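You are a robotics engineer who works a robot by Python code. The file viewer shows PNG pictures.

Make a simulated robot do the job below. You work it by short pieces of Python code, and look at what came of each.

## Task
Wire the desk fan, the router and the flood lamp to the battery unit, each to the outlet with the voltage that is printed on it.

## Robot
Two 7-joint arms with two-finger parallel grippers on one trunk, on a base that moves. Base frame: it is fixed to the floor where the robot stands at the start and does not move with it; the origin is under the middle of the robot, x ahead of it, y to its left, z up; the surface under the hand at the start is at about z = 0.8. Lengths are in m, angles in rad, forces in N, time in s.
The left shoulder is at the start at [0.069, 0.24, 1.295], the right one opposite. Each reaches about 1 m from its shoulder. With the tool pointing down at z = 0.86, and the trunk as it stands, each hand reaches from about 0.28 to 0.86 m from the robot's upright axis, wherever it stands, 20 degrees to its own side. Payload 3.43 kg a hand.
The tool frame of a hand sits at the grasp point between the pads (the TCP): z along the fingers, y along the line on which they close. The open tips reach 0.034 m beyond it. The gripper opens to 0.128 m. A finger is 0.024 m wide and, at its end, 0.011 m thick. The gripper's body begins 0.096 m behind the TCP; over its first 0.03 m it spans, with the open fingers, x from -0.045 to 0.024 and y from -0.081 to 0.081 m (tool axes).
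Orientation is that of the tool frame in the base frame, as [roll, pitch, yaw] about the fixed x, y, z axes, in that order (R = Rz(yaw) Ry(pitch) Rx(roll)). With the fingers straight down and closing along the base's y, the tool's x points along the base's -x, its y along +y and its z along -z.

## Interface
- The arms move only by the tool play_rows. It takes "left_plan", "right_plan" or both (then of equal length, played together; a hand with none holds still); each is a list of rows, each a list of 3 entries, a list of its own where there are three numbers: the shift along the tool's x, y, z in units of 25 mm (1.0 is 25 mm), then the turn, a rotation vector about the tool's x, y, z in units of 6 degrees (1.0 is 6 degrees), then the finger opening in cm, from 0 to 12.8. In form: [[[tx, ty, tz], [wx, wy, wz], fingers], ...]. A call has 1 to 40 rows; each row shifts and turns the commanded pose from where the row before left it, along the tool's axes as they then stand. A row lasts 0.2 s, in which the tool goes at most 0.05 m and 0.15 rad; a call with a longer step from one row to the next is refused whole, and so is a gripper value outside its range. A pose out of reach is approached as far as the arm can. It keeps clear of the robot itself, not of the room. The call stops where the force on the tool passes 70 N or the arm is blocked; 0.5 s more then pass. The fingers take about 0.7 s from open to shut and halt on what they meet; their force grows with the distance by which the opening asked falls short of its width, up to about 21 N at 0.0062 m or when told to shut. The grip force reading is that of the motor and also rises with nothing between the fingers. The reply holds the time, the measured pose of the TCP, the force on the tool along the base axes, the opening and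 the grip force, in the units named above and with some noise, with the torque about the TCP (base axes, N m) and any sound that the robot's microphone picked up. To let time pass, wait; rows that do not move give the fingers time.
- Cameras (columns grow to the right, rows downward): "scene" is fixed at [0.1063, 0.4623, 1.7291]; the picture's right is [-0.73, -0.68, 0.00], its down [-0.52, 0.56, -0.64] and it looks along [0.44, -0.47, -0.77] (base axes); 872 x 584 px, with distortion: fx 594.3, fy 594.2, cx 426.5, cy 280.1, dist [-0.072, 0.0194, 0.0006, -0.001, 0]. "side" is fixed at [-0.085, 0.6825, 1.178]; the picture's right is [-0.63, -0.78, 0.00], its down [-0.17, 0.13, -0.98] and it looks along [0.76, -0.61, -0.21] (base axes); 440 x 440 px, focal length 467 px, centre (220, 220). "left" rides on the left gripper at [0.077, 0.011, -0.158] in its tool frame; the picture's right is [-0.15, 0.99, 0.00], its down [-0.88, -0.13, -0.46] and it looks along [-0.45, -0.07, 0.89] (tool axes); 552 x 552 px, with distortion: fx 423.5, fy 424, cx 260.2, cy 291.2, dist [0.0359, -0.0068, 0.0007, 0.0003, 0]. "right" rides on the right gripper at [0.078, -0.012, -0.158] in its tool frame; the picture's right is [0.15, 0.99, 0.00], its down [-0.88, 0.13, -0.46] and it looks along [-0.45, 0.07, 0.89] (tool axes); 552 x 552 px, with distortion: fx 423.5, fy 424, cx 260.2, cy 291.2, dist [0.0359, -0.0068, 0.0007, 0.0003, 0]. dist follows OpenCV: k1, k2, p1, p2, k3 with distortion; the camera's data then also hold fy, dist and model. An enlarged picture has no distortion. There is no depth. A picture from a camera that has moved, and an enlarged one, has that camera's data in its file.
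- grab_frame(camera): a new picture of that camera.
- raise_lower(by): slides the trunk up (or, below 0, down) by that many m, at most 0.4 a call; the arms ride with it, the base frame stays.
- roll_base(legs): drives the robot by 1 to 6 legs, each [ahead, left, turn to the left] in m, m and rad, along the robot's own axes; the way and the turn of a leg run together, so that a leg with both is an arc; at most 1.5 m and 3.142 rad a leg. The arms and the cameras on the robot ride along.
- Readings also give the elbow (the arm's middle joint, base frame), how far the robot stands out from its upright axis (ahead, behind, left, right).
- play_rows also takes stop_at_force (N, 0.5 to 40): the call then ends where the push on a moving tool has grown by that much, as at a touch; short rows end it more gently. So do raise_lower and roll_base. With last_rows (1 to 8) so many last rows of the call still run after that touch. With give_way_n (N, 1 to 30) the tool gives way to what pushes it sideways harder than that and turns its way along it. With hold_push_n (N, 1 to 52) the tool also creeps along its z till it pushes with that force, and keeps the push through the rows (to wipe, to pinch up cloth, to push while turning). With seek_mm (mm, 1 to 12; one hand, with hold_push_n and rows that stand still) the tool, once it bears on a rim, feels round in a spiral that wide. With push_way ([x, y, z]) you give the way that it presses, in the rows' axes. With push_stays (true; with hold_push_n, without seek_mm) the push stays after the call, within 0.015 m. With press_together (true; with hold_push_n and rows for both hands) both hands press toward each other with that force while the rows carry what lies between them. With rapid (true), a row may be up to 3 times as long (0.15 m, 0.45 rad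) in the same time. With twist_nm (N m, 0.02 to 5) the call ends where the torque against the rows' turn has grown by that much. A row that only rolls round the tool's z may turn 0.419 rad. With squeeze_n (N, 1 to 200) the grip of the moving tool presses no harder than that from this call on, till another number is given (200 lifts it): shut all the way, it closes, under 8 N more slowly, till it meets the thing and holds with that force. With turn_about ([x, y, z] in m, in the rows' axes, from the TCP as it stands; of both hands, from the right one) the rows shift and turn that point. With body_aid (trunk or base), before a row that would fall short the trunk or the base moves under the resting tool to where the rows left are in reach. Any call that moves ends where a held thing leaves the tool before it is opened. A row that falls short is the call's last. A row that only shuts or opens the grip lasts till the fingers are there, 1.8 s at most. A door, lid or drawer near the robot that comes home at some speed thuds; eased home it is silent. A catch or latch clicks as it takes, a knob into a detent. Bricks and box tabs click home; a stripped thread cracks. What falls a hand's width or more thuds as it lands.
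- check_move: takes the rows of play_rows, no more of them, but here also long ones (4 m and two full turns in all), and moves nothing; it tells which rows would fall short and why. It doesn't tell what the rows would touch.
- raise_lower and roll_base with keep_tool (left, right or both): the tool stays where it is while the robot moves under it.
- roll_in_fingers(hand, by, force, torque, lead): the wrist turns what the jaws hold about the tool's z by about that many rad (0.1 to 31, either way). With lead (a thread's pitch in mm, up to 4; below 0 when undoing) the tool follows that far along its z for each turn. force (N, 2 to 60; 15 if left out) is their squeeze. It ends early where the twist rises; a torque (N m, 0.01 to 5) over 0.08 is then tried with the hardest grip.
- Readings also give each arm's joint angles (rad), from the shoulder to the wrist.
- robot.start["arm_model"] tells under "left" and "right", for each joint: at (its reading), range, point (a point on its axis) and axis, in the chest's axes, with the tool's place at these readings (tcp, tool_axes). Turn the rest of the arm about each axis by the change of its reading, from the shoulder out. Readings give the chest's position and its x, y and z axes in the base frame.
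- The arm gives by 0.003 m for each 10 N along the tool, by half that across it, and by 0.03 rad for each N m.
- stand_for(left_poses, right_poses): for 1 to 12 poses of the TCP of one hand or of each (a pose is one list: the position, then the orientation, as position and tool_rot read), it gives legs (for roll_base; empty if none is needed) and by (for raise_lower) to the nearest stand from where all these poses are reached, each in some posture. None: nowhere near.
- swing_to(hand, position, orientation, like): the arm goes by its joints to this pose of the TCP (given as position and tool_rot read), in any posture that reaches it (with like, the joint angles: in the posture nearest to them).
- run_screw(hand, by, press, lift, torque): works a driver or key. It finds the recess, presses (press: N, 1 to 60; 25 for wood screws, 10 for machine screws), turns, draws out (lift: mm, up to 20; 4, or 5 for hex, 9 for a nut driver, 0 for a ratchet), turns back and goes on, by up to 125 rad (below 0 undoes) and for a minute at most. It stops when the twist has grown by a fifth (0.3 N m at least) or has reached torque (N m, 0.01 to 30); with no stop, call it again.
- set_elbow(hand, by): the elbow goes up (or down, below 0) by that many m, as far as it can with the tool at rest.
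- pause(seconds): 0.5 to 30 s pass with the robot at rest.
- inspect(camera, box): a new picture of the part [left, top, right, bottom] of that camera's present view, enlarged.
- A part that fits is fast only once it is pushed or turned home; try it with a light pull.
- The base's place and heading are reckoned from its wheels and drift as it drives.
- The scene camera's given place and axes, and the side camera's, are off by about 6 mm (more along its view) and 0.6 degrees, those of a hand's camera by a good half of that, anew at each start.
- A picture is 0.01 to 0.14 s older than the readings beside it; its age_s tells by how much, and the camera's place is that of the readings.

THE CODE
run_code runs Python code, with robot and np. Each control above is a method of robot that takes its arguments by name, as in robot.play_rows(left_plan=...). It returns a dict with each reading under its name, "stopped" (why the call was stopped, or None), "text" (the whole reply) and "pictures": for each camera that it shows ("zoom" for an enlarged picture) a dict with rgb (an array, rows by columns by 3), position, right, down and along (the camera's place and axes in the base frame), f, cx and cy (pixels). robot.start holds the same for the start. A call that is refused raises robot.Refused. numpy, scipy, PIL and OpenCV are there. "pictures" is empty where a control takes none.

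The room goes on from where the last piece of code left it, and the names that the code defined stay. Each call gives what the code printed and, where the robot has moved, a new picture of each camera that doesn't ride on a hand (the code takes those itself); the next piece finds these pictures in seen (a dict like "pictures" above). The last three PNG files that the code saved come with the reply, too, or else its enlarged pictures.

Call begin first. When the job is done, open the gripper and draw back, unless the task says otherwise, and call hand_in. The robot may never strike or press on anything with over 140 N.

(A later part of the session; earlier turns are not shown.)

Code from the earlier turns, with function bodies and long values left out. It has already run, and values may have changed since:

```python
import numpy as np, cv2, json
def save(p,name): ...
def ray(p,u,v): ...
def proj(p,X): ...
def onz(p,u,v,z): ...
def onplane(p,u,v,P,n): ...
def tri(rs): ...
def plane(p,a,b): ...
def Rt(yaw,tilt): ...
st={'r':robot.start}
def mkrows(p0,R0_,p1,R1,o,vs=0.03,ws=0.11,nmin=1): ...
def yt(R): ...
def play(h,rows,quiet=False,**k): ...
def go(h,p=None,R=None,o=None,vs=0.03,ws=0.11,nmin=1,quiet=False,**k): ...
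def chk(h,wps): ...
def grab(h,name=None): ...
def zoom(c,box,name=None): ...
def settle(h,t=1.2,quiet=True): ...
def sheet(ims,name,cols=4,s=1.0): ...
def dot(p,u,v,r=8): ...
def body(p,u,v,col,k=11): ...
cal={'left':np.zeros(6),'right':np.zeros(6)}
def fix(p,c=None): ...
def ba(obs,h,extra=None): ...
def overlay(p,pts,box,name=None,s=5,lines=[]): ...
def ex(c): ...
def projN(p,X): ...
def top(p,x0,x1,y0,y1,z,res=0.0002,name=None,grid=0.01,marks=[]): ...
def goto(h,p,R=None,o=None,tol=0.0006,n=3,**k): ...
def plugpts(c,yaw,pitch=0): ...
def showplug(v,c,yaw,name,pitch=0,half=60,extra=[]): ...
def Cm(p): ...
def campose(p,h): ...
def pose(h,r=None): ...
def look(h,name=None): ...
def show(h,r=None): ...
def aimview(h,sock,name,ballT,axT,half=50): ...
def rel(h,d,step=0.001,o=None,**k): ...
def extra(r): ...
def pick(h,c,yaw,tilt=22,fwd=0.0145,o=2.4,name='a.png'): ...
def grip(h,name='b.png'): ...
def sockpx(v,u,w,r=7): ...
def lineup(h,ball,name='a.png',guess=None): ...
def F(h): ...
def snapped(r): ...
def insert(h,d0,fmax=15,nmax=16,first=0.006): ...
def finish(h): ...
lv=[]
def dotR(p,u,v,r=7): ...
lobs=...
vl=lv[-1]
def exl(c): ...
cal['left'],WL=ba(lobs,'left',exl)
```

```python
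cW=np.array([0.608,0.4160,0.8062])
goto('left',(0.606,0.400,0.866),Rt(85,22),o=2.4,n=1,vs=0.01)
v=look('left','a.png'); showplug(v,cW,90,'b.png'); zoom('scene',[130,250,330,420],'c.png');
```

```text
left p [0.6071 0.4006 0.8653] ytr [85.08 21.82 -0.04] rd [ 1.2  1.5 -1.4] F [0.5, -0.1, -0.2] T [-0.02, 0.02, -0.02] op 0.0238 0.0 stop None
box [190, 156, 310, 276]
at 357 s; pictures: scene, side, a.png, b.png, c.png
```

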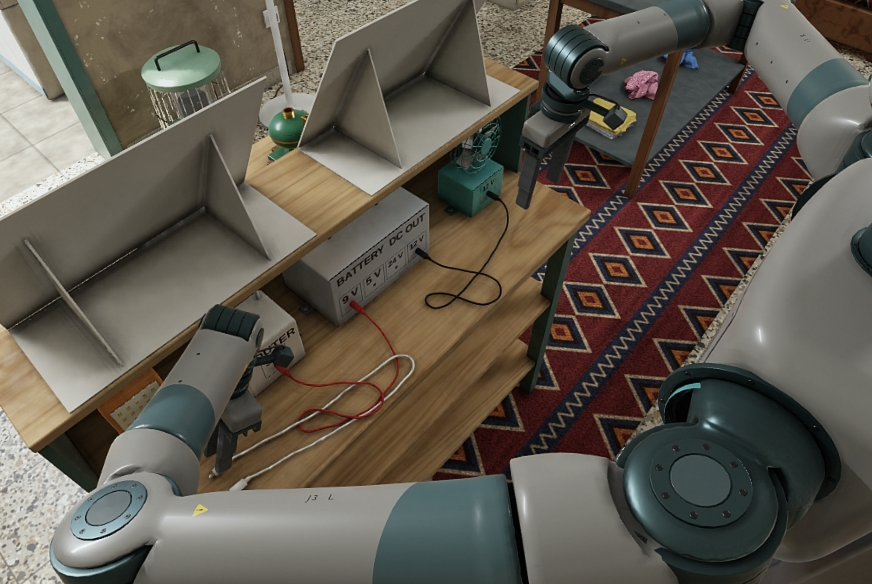

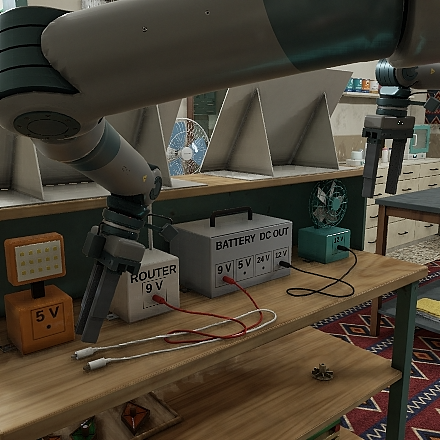

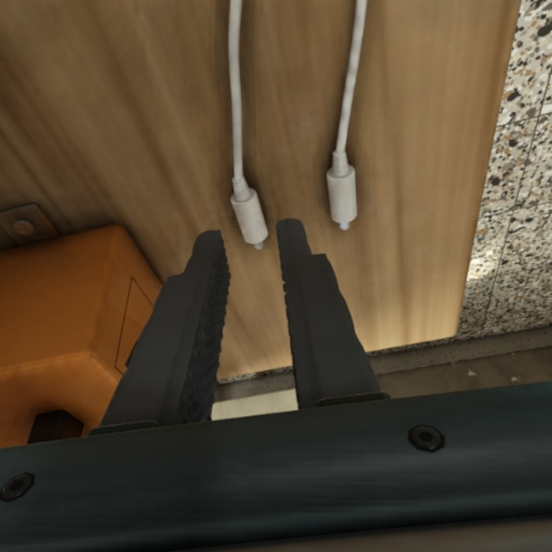

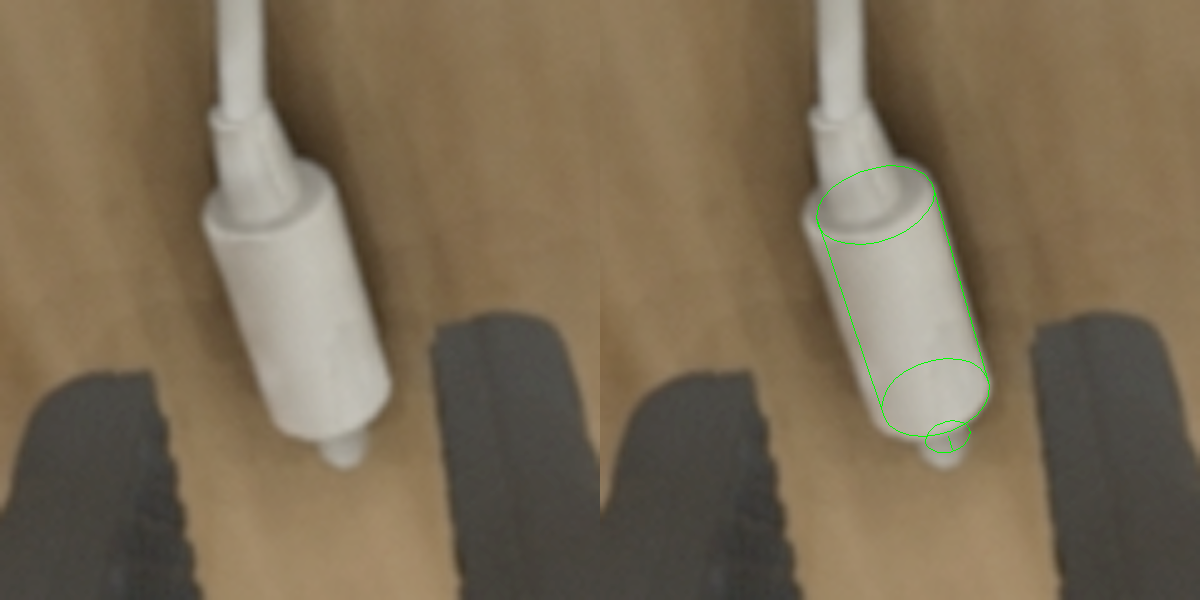

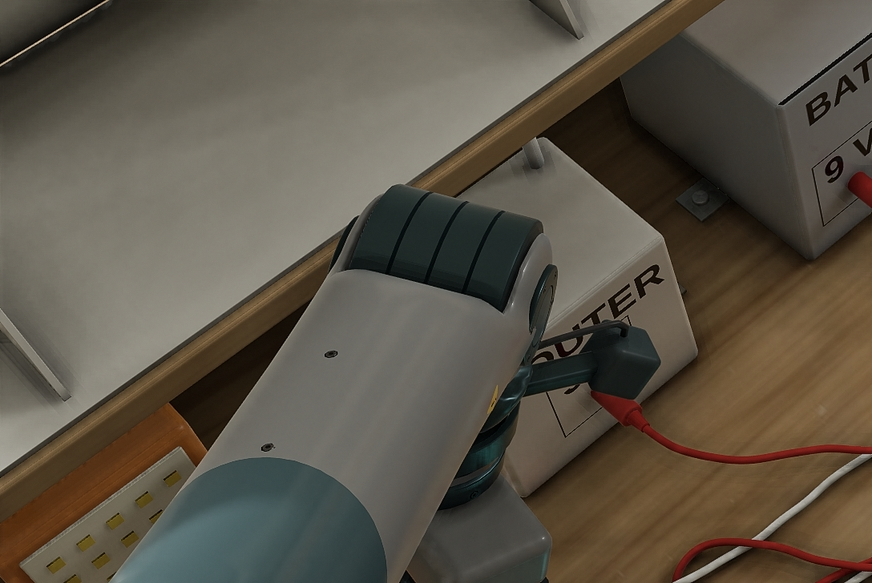

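```python
zc=zoom('scene',[130,250,330,420])
wx=max(onz(zc,*uv,1.085)[0] for uv in [(385,187),(352,220),(332,262)]); sx=onz(zc,440,190,1.04)[0]
print('wrist x',wx,'shelf x',sx)
assert sx-wx>0.01
v=pick('left',(0.6085,0.4160,0.8062),85,fwd=0.015)
```

```text
wrist x 0.6574539867028264 shelf x 0.6771462802339276
left p [0.6072 0.3999 0.847 ] ytr [85.1  21.85  0.03] rd [ 1.1  1.6 -1.2] F [0.2, 0.2, -0.3] T [-0.02, 0.0, 0.01] op 0.0238 0.0 stop None
left p [0.6064 0.4    0.8372] ytr [85.01 22.48 -0.  ] rd [-0.9  1.2 -1.1] F [0.6, -0.3, 1.3] T [0.05, 0.01, -0.03] op 0.0238 0.0 stop stopped in row 13 (left hand): the force on the tool changed by as much as was asked; the commanded pose now lies on the row's line, as far along as the tool got
left p [0.6064 0.4    0.8373] ytr [85.   22.5  -0.03] rd [-0.9  1.2 -1.2] F [0.3, 0.5, 0.9] T [0.05, 0.02, -0.01] op 0.0238 0.0 stop None
box [190, 194, 310, 314]
at 363 s; pictures: scene, side, a.png
```

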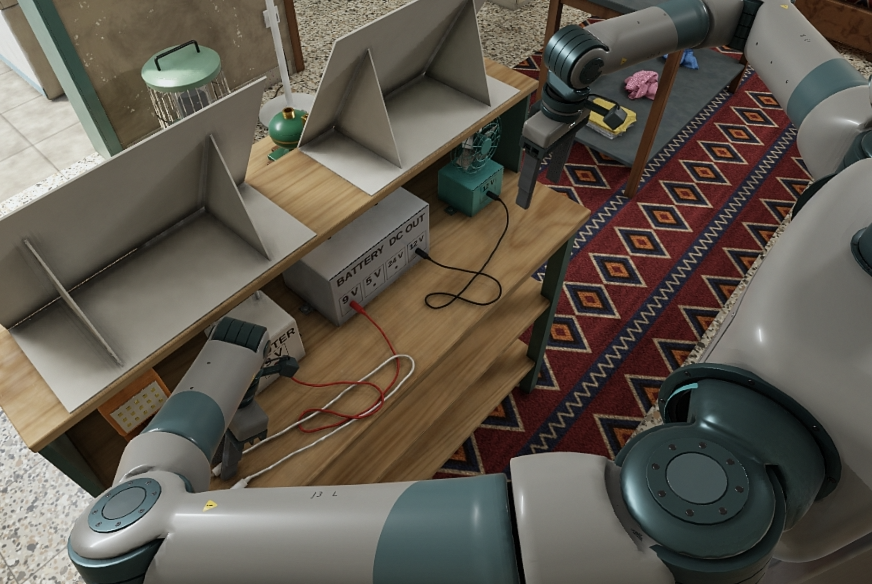

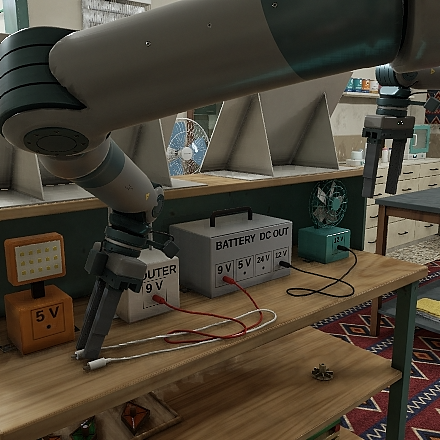

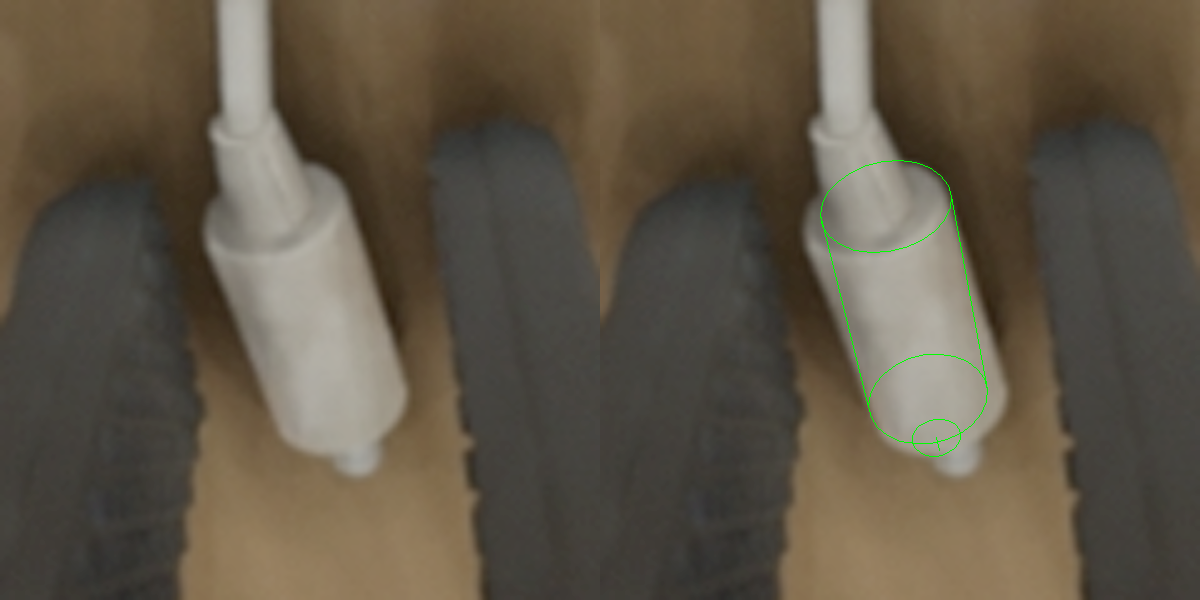

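```python
rel('left',[0,0.001,0.0005],step=0.0006)
vg=grip('left')
rel('left',[-0.002,0,0.03],step=0.006)
go('left',(0.605,0.425,0.875),Rt(45,22),vs=0.012,ws=0.08)
go('left',(0.615,0.451,0.870),Rt(0.5,22.3),vs=0.012,ws=0.08);settle('left',0.8,False)
v=look('left','c.png');overlay(v,[],(200,215,320,335),'a.png',s=8);print(st['r']['left_joint angles'])
```

```text
left p [0.6058 0.4021 0.8368] ytr [85.06 22.39 -0.04] rd [-0.3  0.6 -1.3] F [-0.4, 0.0, -0.4] T [0.01, -0.01, 0.0] op 0.024 0.1 stop None
left p [0.6053 0.402  0.8377] ytr [85.05 22.53 -0.14] rd [ 1.9  1.6 -1.1] F [-0.2, -0.5, -0.1] T [0.01, 0.0, 0.02] op 0.0118 20.7 stop None
left p [0.6053 0.4021 0.8378] ytr [85.06 22.52 -0.15] rd [ 0.7  0.7 -2.3] F [0.4, 0.4, 0.8] T [-0.02, 0.02, 0.0] op 0.0118 20.9 stop None
left p [0.605  0.4009 0.8682] ytr [85.13 22.49 -0.14] rd [-0.1  1.9 -1.6] F [0.3, 0.5, -0.6] T [0.06, 0.0, 0.01] op 0.0118 21.0 stop None
left p [0.6044 0.4275 0.8745] ytr [44.89 21.77  0.07] rd [ 1.8  1.2 -0.5] F [-0.1, 0.3, -0.3] T [0.0, -0.01, -0.01] op 0.0118 20.9 stop None
left p [0.6145 0.4499 0.8695] ytr [ 0.45 22.47 -0.1 ] rd [ 1.   0.6 -1.5] F [-0.5, -0.2, -0.5] T [0.0, 0.0, 0.02] op 0.0118 20.5 stop None
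left p [0.6145 0.4499 0.8695] ytr [ 0.48 22.46 -0.11] rd [ 0.9  0.6 -1.5] F [-0.1, 0.0, 0.0] T [0.02, 0.0, 0.03] op 0.0118 21.0 stop None
[1.449, 1.103, -2.005, 1.731, -2.079, 0.77, -2.232]
at 373 s; pictures: scene, side, b.png, c.png, a.png
```

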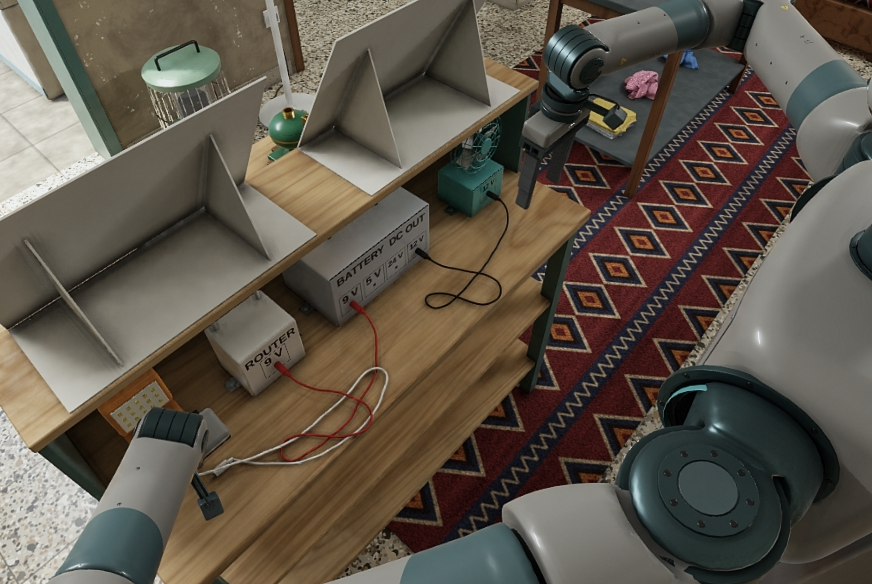

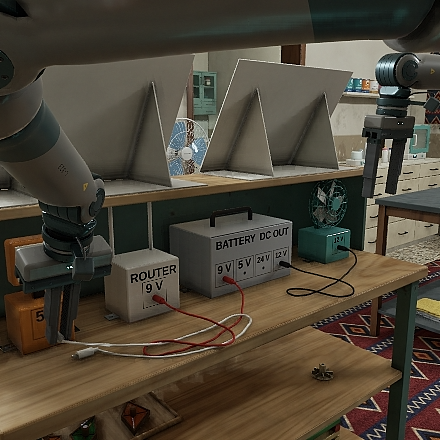

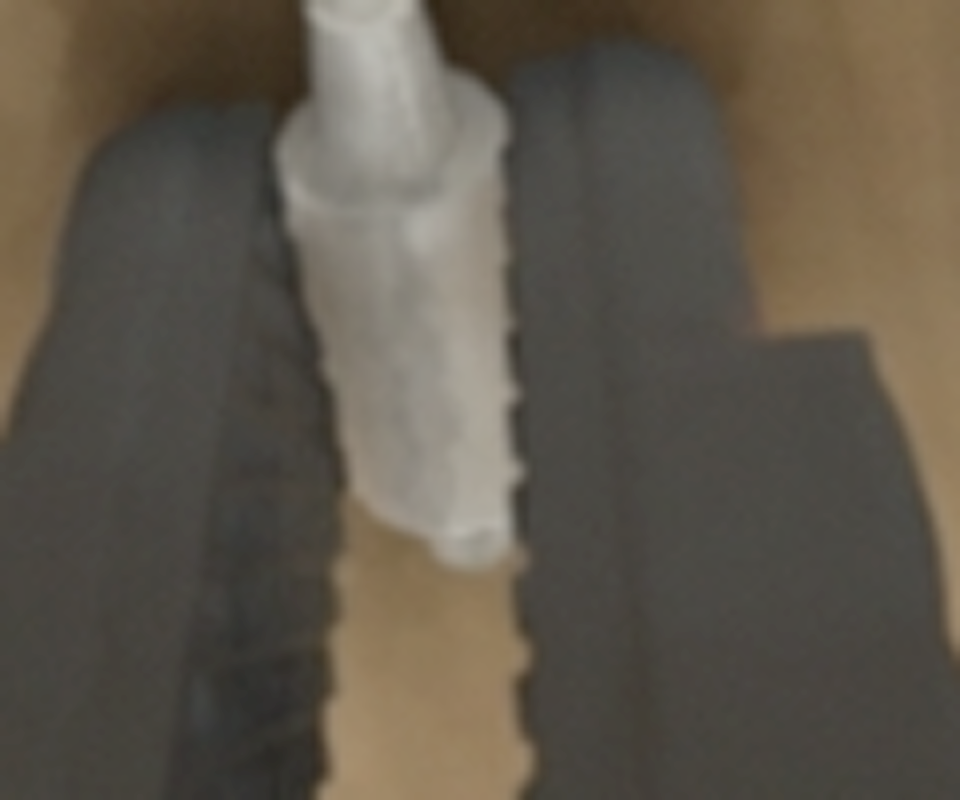

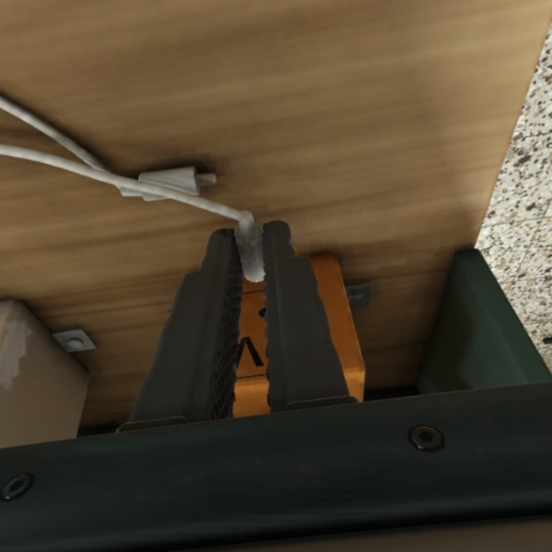

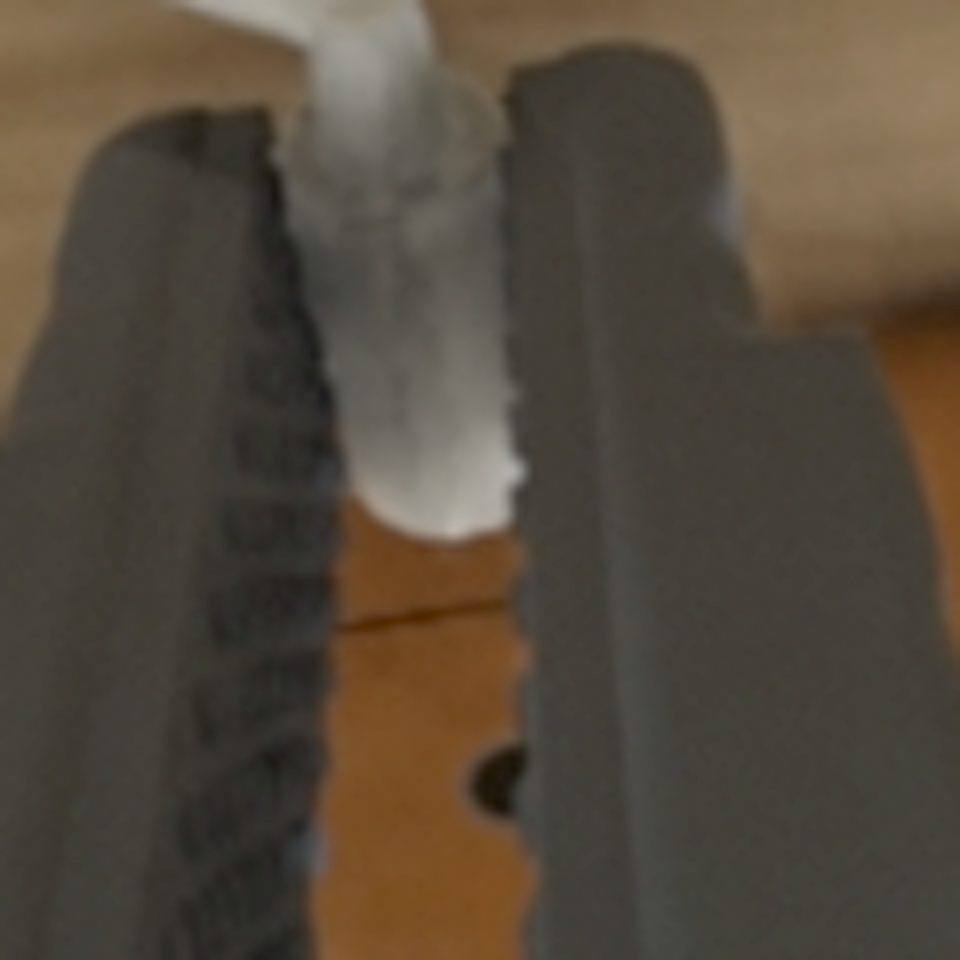

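```python
goto('left',(0.631,0.4508,0.8698),Rt(0.5,22.4),vs=0.004,n=1,stop_at_force=4)
dy,rows=lineup('left',(257.6,281.0))
```

```text
left p [0.6323 0.4518 0.8691] ytr [ 0.39 22.1   0.28] rd [ 0.3  0.7 -1.1] F [-0.8, -0.7, 0.6] T [0.01, -0.01, 0.0] op 0.0118 21.1 stop None
tcp [0.6323 0.4518 0.8691] sock px [255.0366 292.7073] [11  9 82] dy mm -2.46 rows beyond ball 11.7
at 378 s; pictures: scene, side, a.png
```

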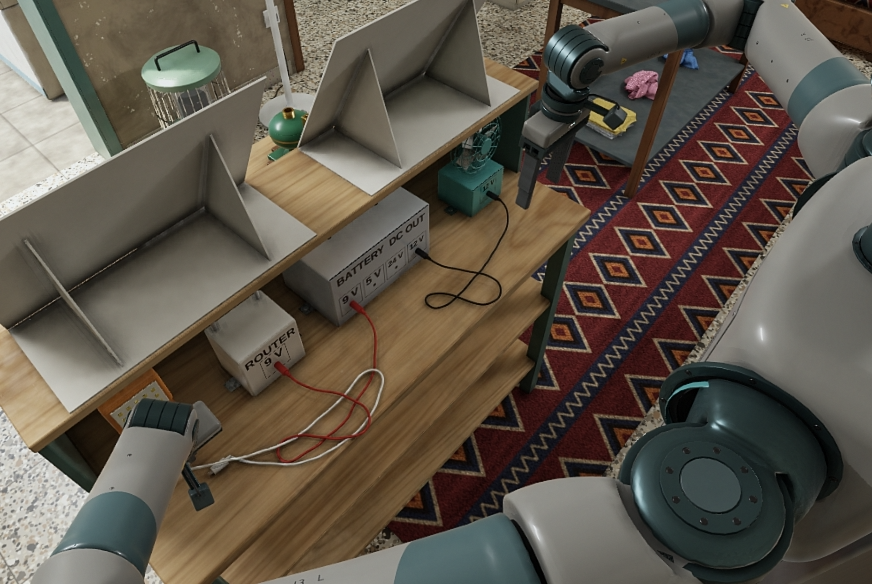

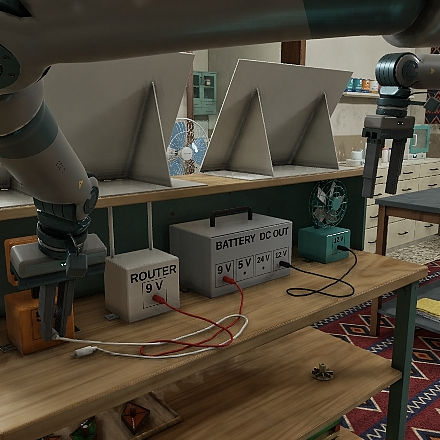

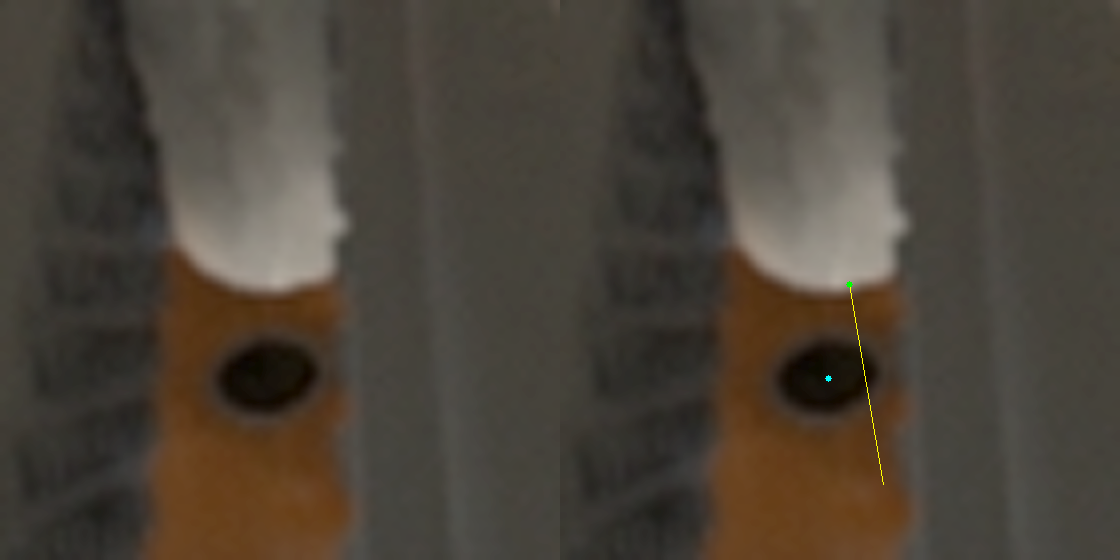

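```python
rel('left',[0,-0.0023,0.0005],step=0.0008);settle('left',0.8,False)
dy,rows=lineup('left',(257.6,281.0))
```

```text
left p [0.6319 0.4501 0.8698] ytr [ 0.3  22.13  0.19] rd [ 0.6  2.  -1.6] F [-0.1, -0.9, -0.1] T [0.01, 0.02, -0.02] op 0.0118 20.8 stop None
left p [0.632  0.4499 0.8698] ytr [ 0.29 22.14  0.18] rd [ 0.7  1.9 -1.5] F [0.1, 0.5, 0.9] T [0.0, 0.0, -0.01] op 0.0118 20.7 stop None
tcp [0.632  0.4499 0.8698] sock px [257.631  291.7262] [12  9 84] dy mm -0.97 rows beyond ball 10.7
at 379 s; pictures: scene, side, a.png
```

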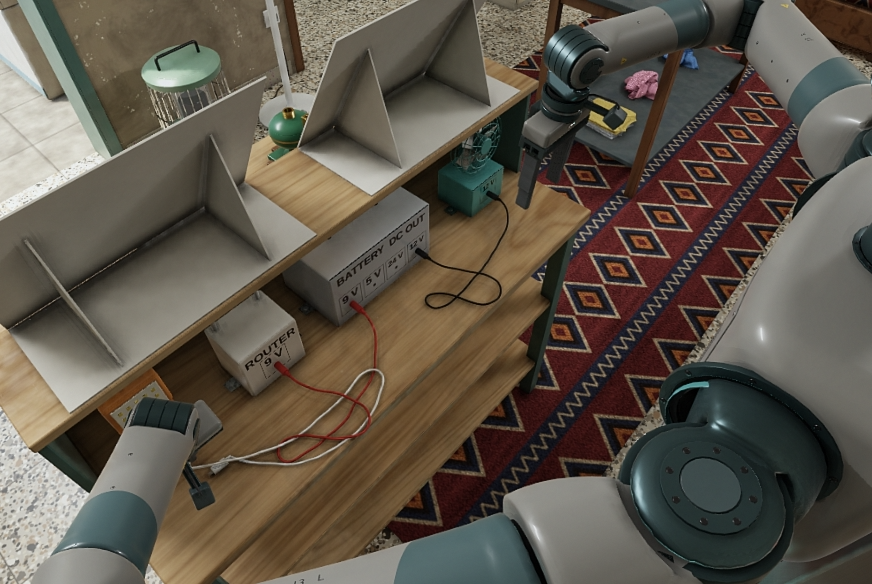

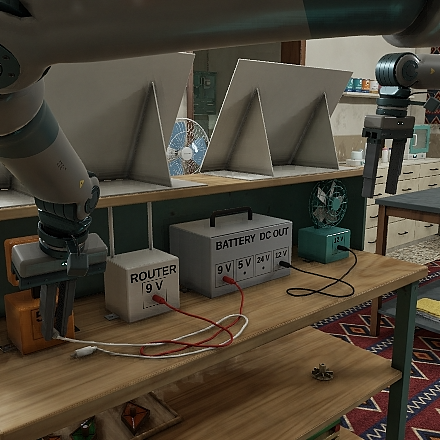

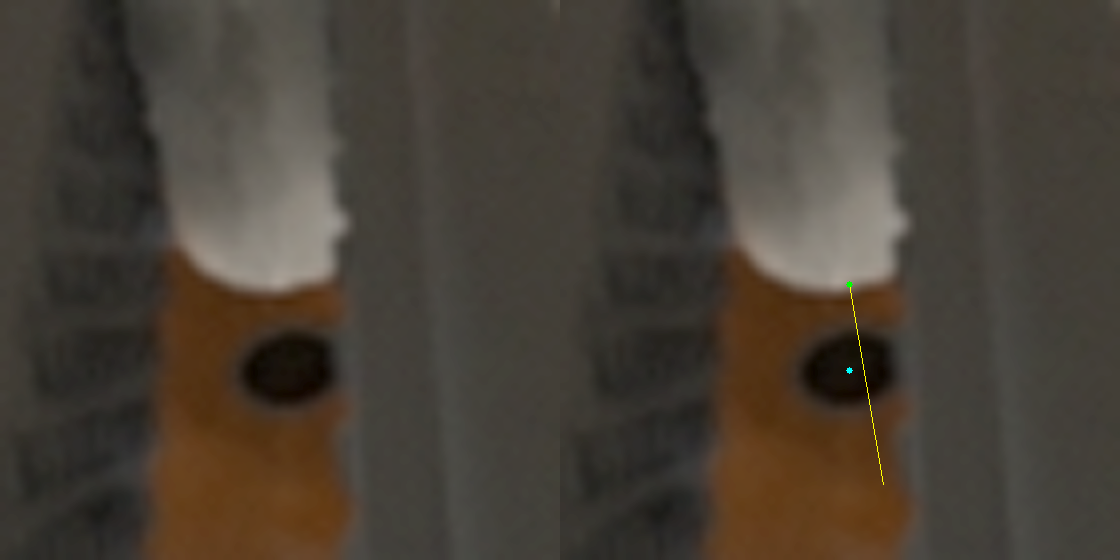

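```python
s=insert('left',[0,-0.0006,0.0],first=0.004);print(s)
v=look('left');overlay(v,[],(200,205,320,325),'a.png',s=6);
```

```text
left p [0.6357 0.4486 0.8692] ytr [ 0.38 22.05  0.13] rd [1.  2.5 0.4] F [0.5, -0.3, -0.9] T [0.0, -0.01, -0.01] op 0.0118 21.0 stop None
     F [-0.3  0.3  0.1] snap False
left p [0.6372 0.4495 0.8695] ytr [ 0.5  22.1   0.18] rd [ 0.3  2.  -0.8] F [-1.6, 0.1, -0.3] T [0.01, 0.08, -0.01] op 0.0118 21.3 stop None
     F [-1.1 -0.9  0.2] snap False
left p [0.637  0.4503 0.8698] ytr [ 0.46 21.92  0.2 ] rd [ 0.8  1.1 -1.1] F [-5.6, 0.4, 1.7] T [0.0, 0.11, -0.03] op 0.0118 20.8 stop None
     F [-5.5 -0.4  2.5] snap False
left p [0.6391 0.4492 0.8703] ytr [ 0.43 21.89  0.24] rd [ 1.6  1.7 -0.8] F [-3.9, -0.8, 0.7] T [-0.02, 0.15, -0.01] op 0.0118 21.3 stop None
     F [-5.1 -0.1  1.1] snap False
left p [0.6396 0.4492 0.8703] ytr [ 0.36 21.91  0.18] rd [ 1.6  1.8 -0.8] F [-5.2, -0.4, 1.4] T [0.0, 0.11, -0.03] op 0.0118 21.1 stop None
     F [-5.6  0.2  1.3] snap False
left p [0.6396 0.45   0.8698] ytr [ 0.49 21.77  0.34] rd [ 1.9  0.1 -1.9] F [-7.3, -0.2, 1.8] T [0.0, 0.16, -0.02] op 0.0118 20.6 stop None
     F [-8.3 -0.6  2.8] snap False
left p [0.6419 0.4497 0.8708] ytr [ 0.31 21.59  0.23] rd [ 0.6  0.3 -0.7] F [-9.1, -0.8, 2.7] T [-0.05, 0.21, -0.03] op 0.0118 21.2 stop None
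     F [-9.9 -2.1  0.7] snap False
left p [0.6451 0.4488 0.8709] ytr [ 0.38 21.7   0.15] rd [ 1.   1.6 -1.8] F [-8.0, -0.7, 1.9] T [-0.02, 0.18, 0.0] op 0.0118 21.3 stop None
   >> ['heard: snap']
     F [-8.4 -1.2  1.8] snap True
left p [0.6453 0.4487 0.871 ] ytr [ 0.42 21.61  0.18] rd [ 1.   1.7 -1.8] F [-8.1, -0.9, 1.1] T [-0.06, 0.2, -0.02] op 0.0118 22.1 stop None
     F [-8.5 -1.3  0.2] snap True
left p [0.6467 0.4487 0.8705] ytr [ 0.57 21.43  0.36] rd [ 0.6  1.6 -0. ] F [-10.8, -0.6, 1.4] T [-0.02, 0.26, 0.0] op 0.0118 21.2 stop None
     F [-11.6   0.    1.3] snap True
True
at 393 s; pictures: scene, side, a.png
```

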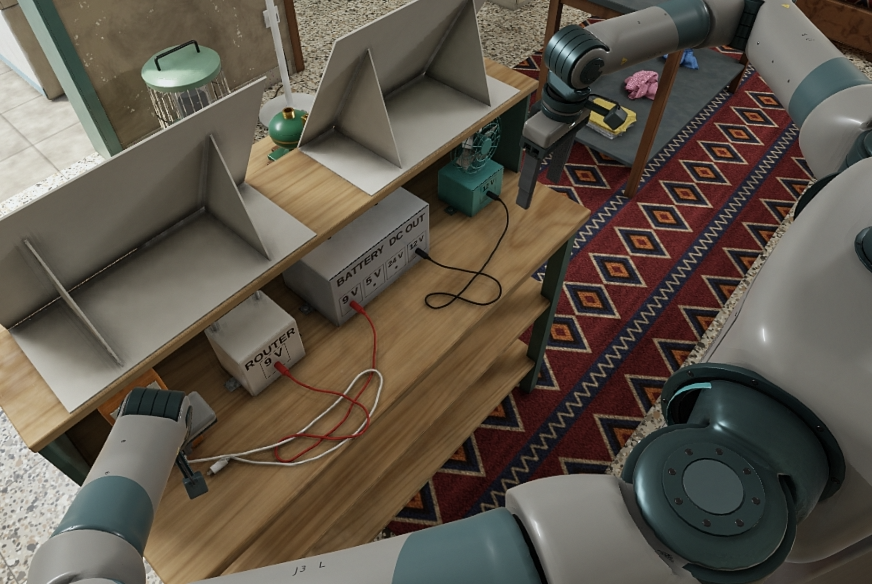

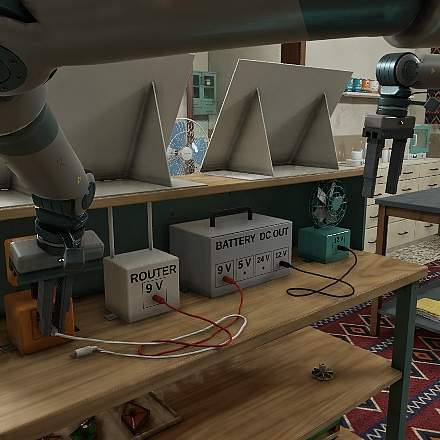

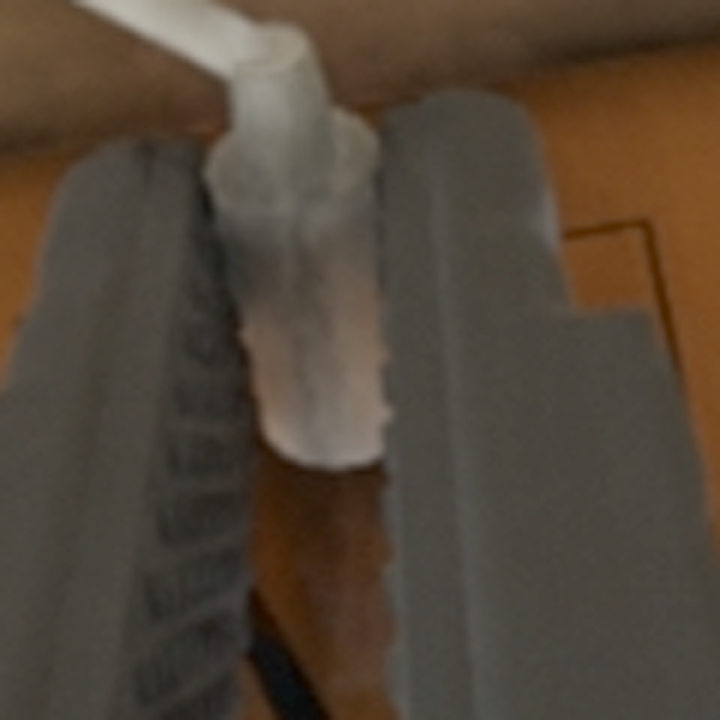

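```python
rel('left',[0.0012,0,0],step=0.0004)
finish('left')
go('left',(0.58,0.42,0.93),Rt(10,20),o=10);settle('left',0.8); va=look('left','a.png')
go('left',(0.55,0.27,0.97),Rt(30,10));settle('left',0.8); vb=look('left','b.png')
go('left',(0.57,0.39,0.91),Rt(80,22));settle('left',0.8); vc=look('left','c.png')
```

```text
left p [0.6468 0.4491 0.871 ] ytr [ 0.44 21.13  0.36] rd [ 0.6  1.1 -0.4] F [-14.6, -1.2, 2.5] T [0.01, 0.35, 0.0] op 0.0118 21.1 stop None
   pull [-9.1 -0.7  1.1] [0.6461 0.4492 0.8712]
   pull [-2.6 -0.1 -1.6] [0.6461 0.4486 0.8708]
   pull [ 0.8 -0.1 -2.7] [0.6463 0.4485 0.8713]
   pull [ 2.4  2.5 -1.3] [0.646  0.4498 0.8703]
   seat [-7.5 -0.3  0.9] [0.6455 0.449  0.8709]
left p [0.6459 0.449  0.8703] ytr [ 0.49 21.69  0.22] rd [1.2 1.2 0. ] F [-2.3, -0.5, -1.4] T [-0.02, 0.16, 0.03] op 0.0118 20.6 stop None
left p [0.6467 0.4484 0.871 ] ytr [ 0.5  22.12  0.01] rd [ 0.2  2.3 -1. ] F [-0.4, 0.7, -0.5] T [0.0, 0.01, 0.0] op 0.0237 0.0 stop None
left p [0.6368 0.4485 0.9006] ytr [ 0.48 22.22 -0.02] rd [ 0.3  1.9 -0.8] F [0.3, -0.4, 0.1] T [-0.01, -0.01, -0.01] op 0.0237 0.1 stop None
left p [0.5794 0.4206 0.9299] ytr [10.1  20.29  0.3 ] rd [ 0.4  0.9 -1.1] F [-0.5, 0.4, -0.2] T [0.0, -0.04, 0.03] op 0.0997 0.1 stop None
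left p [0.5503 0.2698 0.9688] ytr [30.21  9.94 -0.03] rd [ 1.   0.3 -0.3] F [0.4, 0.0, -0.1] T [-0.01, -0.02, -0.02] op 0.0997 0.0 stop None
left p [0.5693 0.3901 0.9105] ytr [79.87 21.95  0.28] rd [ 1.   1.8 -1.6] F [0.2, -0.6, 0.4] T [0.01, 0.03, 0.0] op 0.0997 0.1 stop None
at 414 s; pictures: scene, side, a.png, b.png, c.png
```

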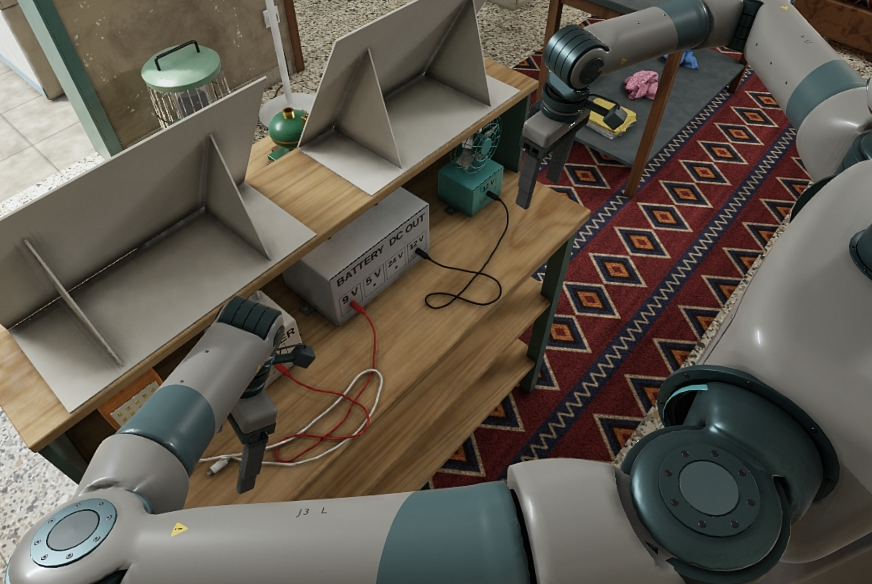

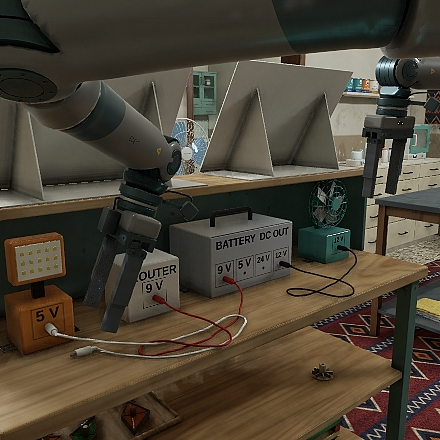

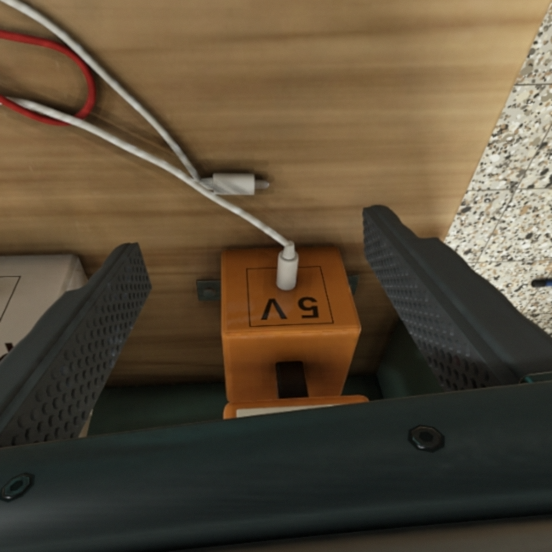

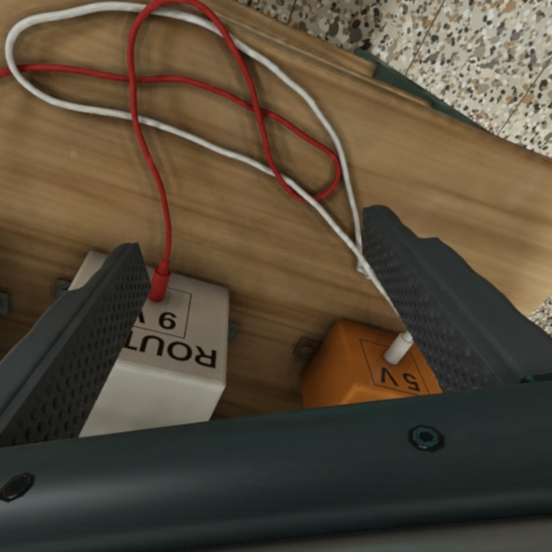

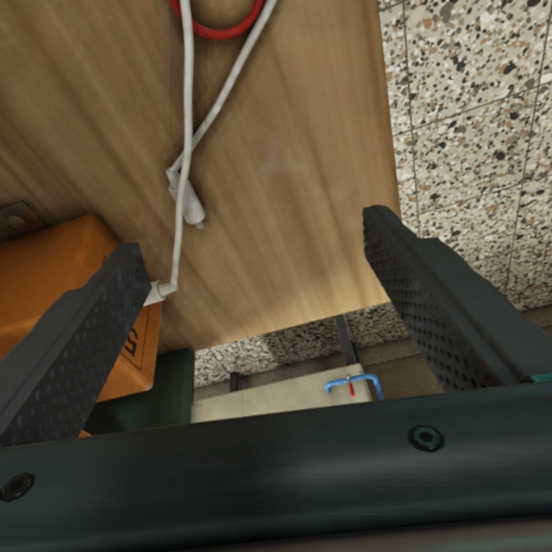

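```python
overlay(va,[],(150,130,330,300),'a.png',s=5);overlay(vc,[],(130,130,260,310),'b.png',s=5);zoom('side',[30,305,130,375],'c.png')
print(tri([ray(fix(va),234,184),ray(fix(vc),190.5,204)]))
print('tip',tri([ray(fix(va),268,185),ray(fix(vc),201,227)]))
print('boot',tri([ray(fix(va),198,182),ray(fix(vc),171,173)]))
print('lamp boot',tri([ray(fix(va),290,245),ray(fix(vc),175,288)]))
# strand A: intersect rays of view a with the plane of the strand in view c
o,n=plane(fix(vc),(175,280),(188,130))
for uv in [(270,235),(240,212),(210,195),(180,175),(150,158),(100,131)]: print(uv,onplane(fix(va),*uv,o,n))
```

```text
(array([0.6122, 0.4146, 0.8114]), [0.0002660700354167793, 0.00026607003541710185])
tip (array([0.6155, 0.437 , 0.8072]), [0.0004777669812773347, 0.0004777669812773719])
boot (array([0.6132, 0.3917, 0.809 ]), [0.0006138791260635662, 0.0006138791260636254])
lamp boot (array([0.638 , 0.45  , 0.8423]), [6.787979863958027e-06, 6.787979863789266e-06])
(270, 235) [0.6308 0.4368 0.8406]
(240, 212) [0.62   0.418  0.8309]
(210, 195) [0.6095 0.3997 0.8278]
(180, 175) [0.5994 0.3822 0.8217]
(150, 158) [0.5899 0.3657 0.819 ]
(100, 131) [0.5752 0.3403 0.8162]
at 414 s; pictures: a.png, b.png, c.png
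```

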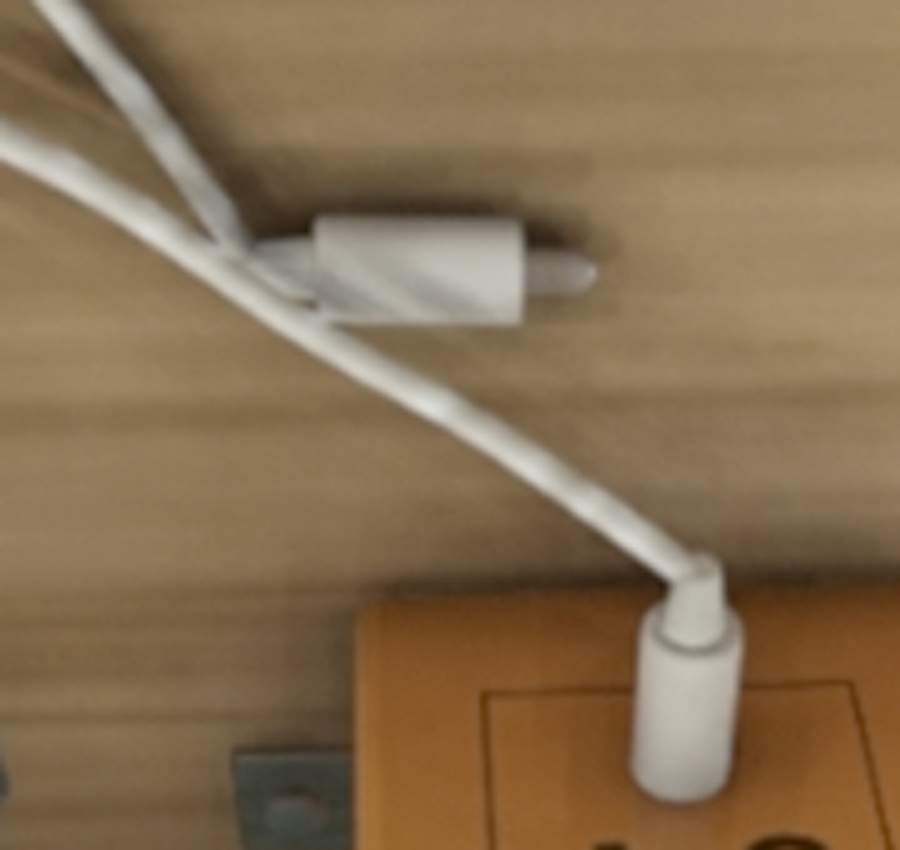

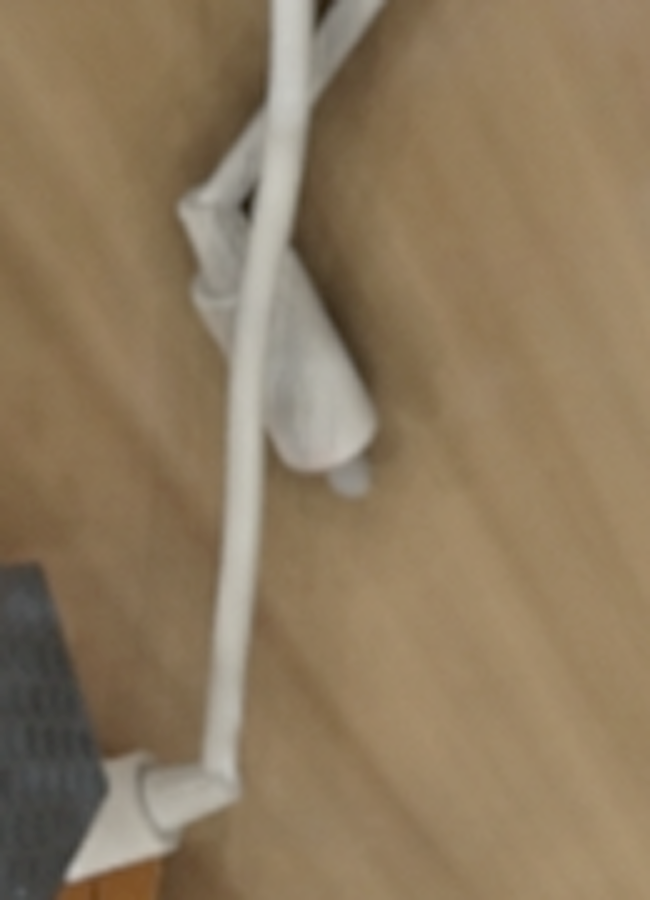

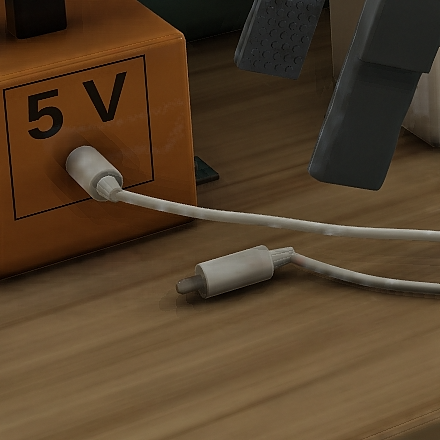

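```python
top(fix(vb),0.48,0.68,0.08,0.46,0.803,res=0.0004,name='a.png',grid=0.02)
go('left',(0.55,0.33,0.90),Rt(60,8),o=10);settle('left',0.8); vd=look('left','b.png')
top(fix(vd),0.49,0.65,0.22,0.44,0.803,res=0.00025,name='c.png',grid=0.01);
```

```text
left p [0.5521 0.3304 0.8999] ytr [60.27  8.08 -0.04] rd [ 0.9  2.6 -1.1] F [0.9, -0.1, 0.0] T [-0.02, 0.0, 0.02] op 0.0997 0.1 stop None
at 417 s; pictures: scene, side, a.png, b.png, c.png
```

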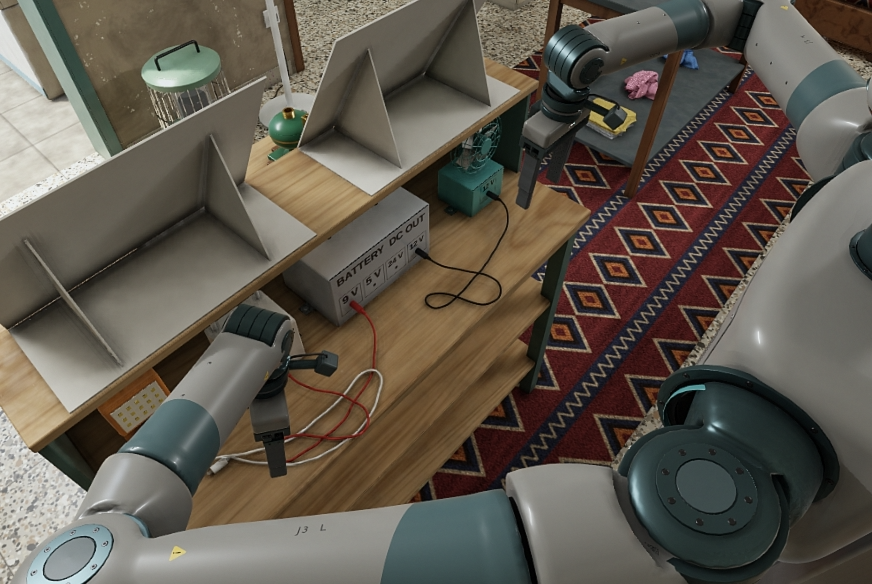

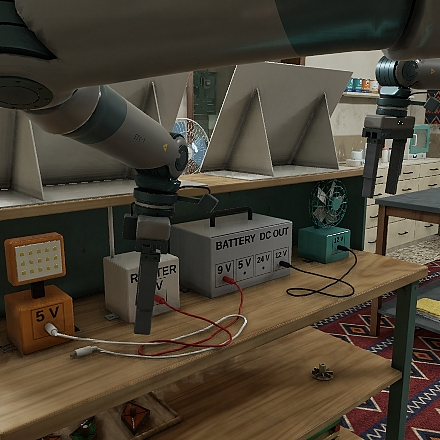

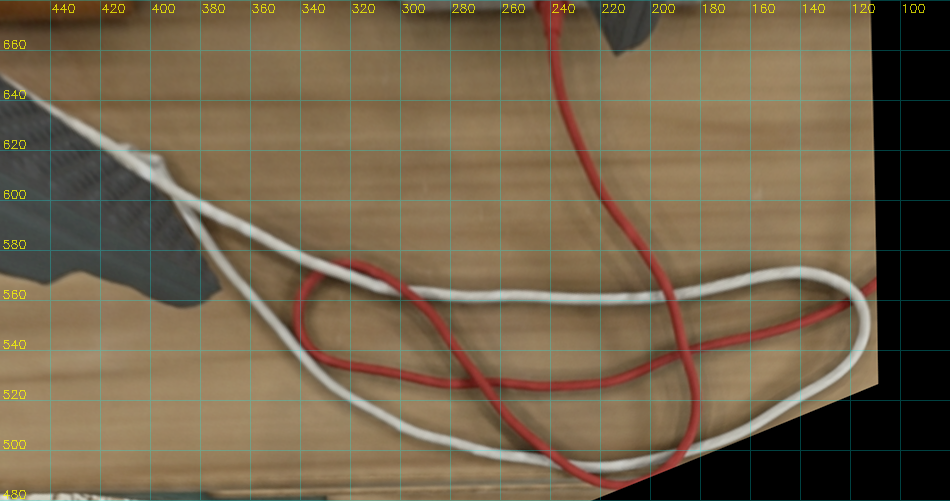

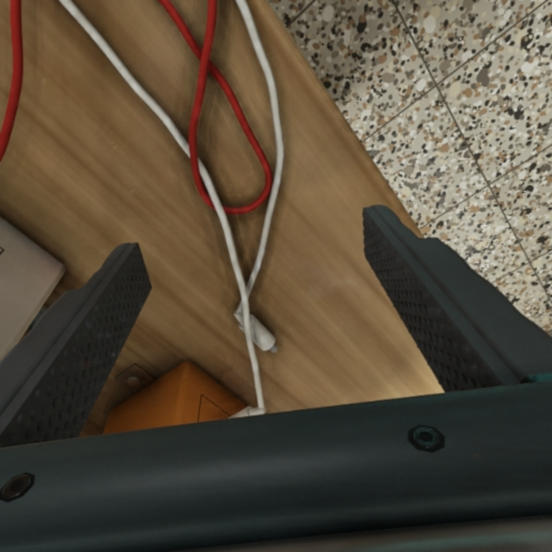

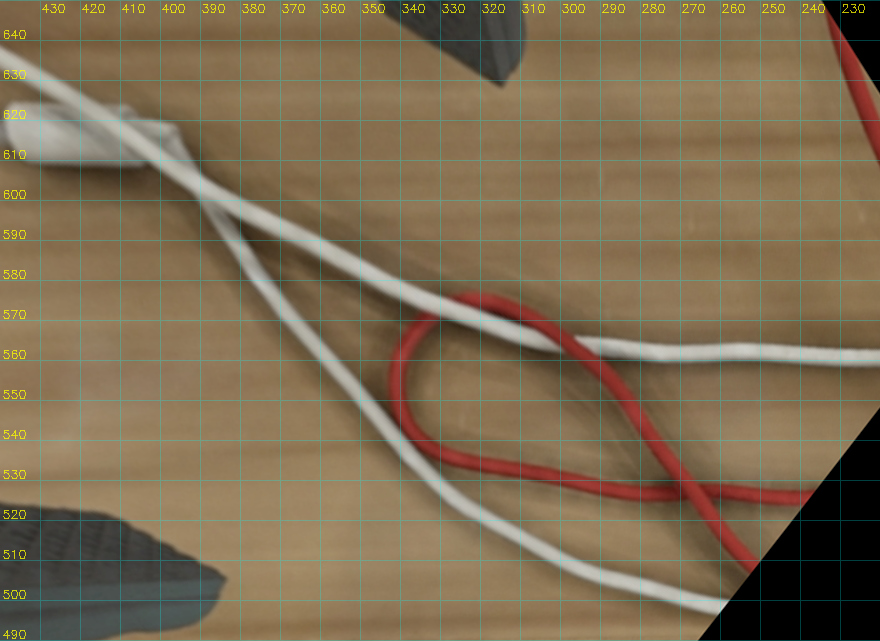

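```python
goto('left',(0.5065,0.290,0.855),Rt(70,0),o=1.0,n=1,vs=0.015)
v=look('left','a.png')
P=v['tcp'];R=v['R']
top(fix(v),0.47,0.56,0.23,0.35,0.8025,res=0.00015,name='b.png',grid=0.01,marks=[P+R@np.array([sx*0.012,sy,0]) for sx in(-1,1) for sy in(-0.016,-0.005,0.005,0.016)]);
```

```text
left p [0.506  0.2888 0.855 ] ytr [69.98 -0.09 -0.05] rd [ 1.   1.3 -2. ] F [0.3, 0.1, 0.3] T [0.02, 0.01, -0.03] op 0.0103 0.0 stop None
at 421 s; pictures: scene, side, a.png, b.png
```

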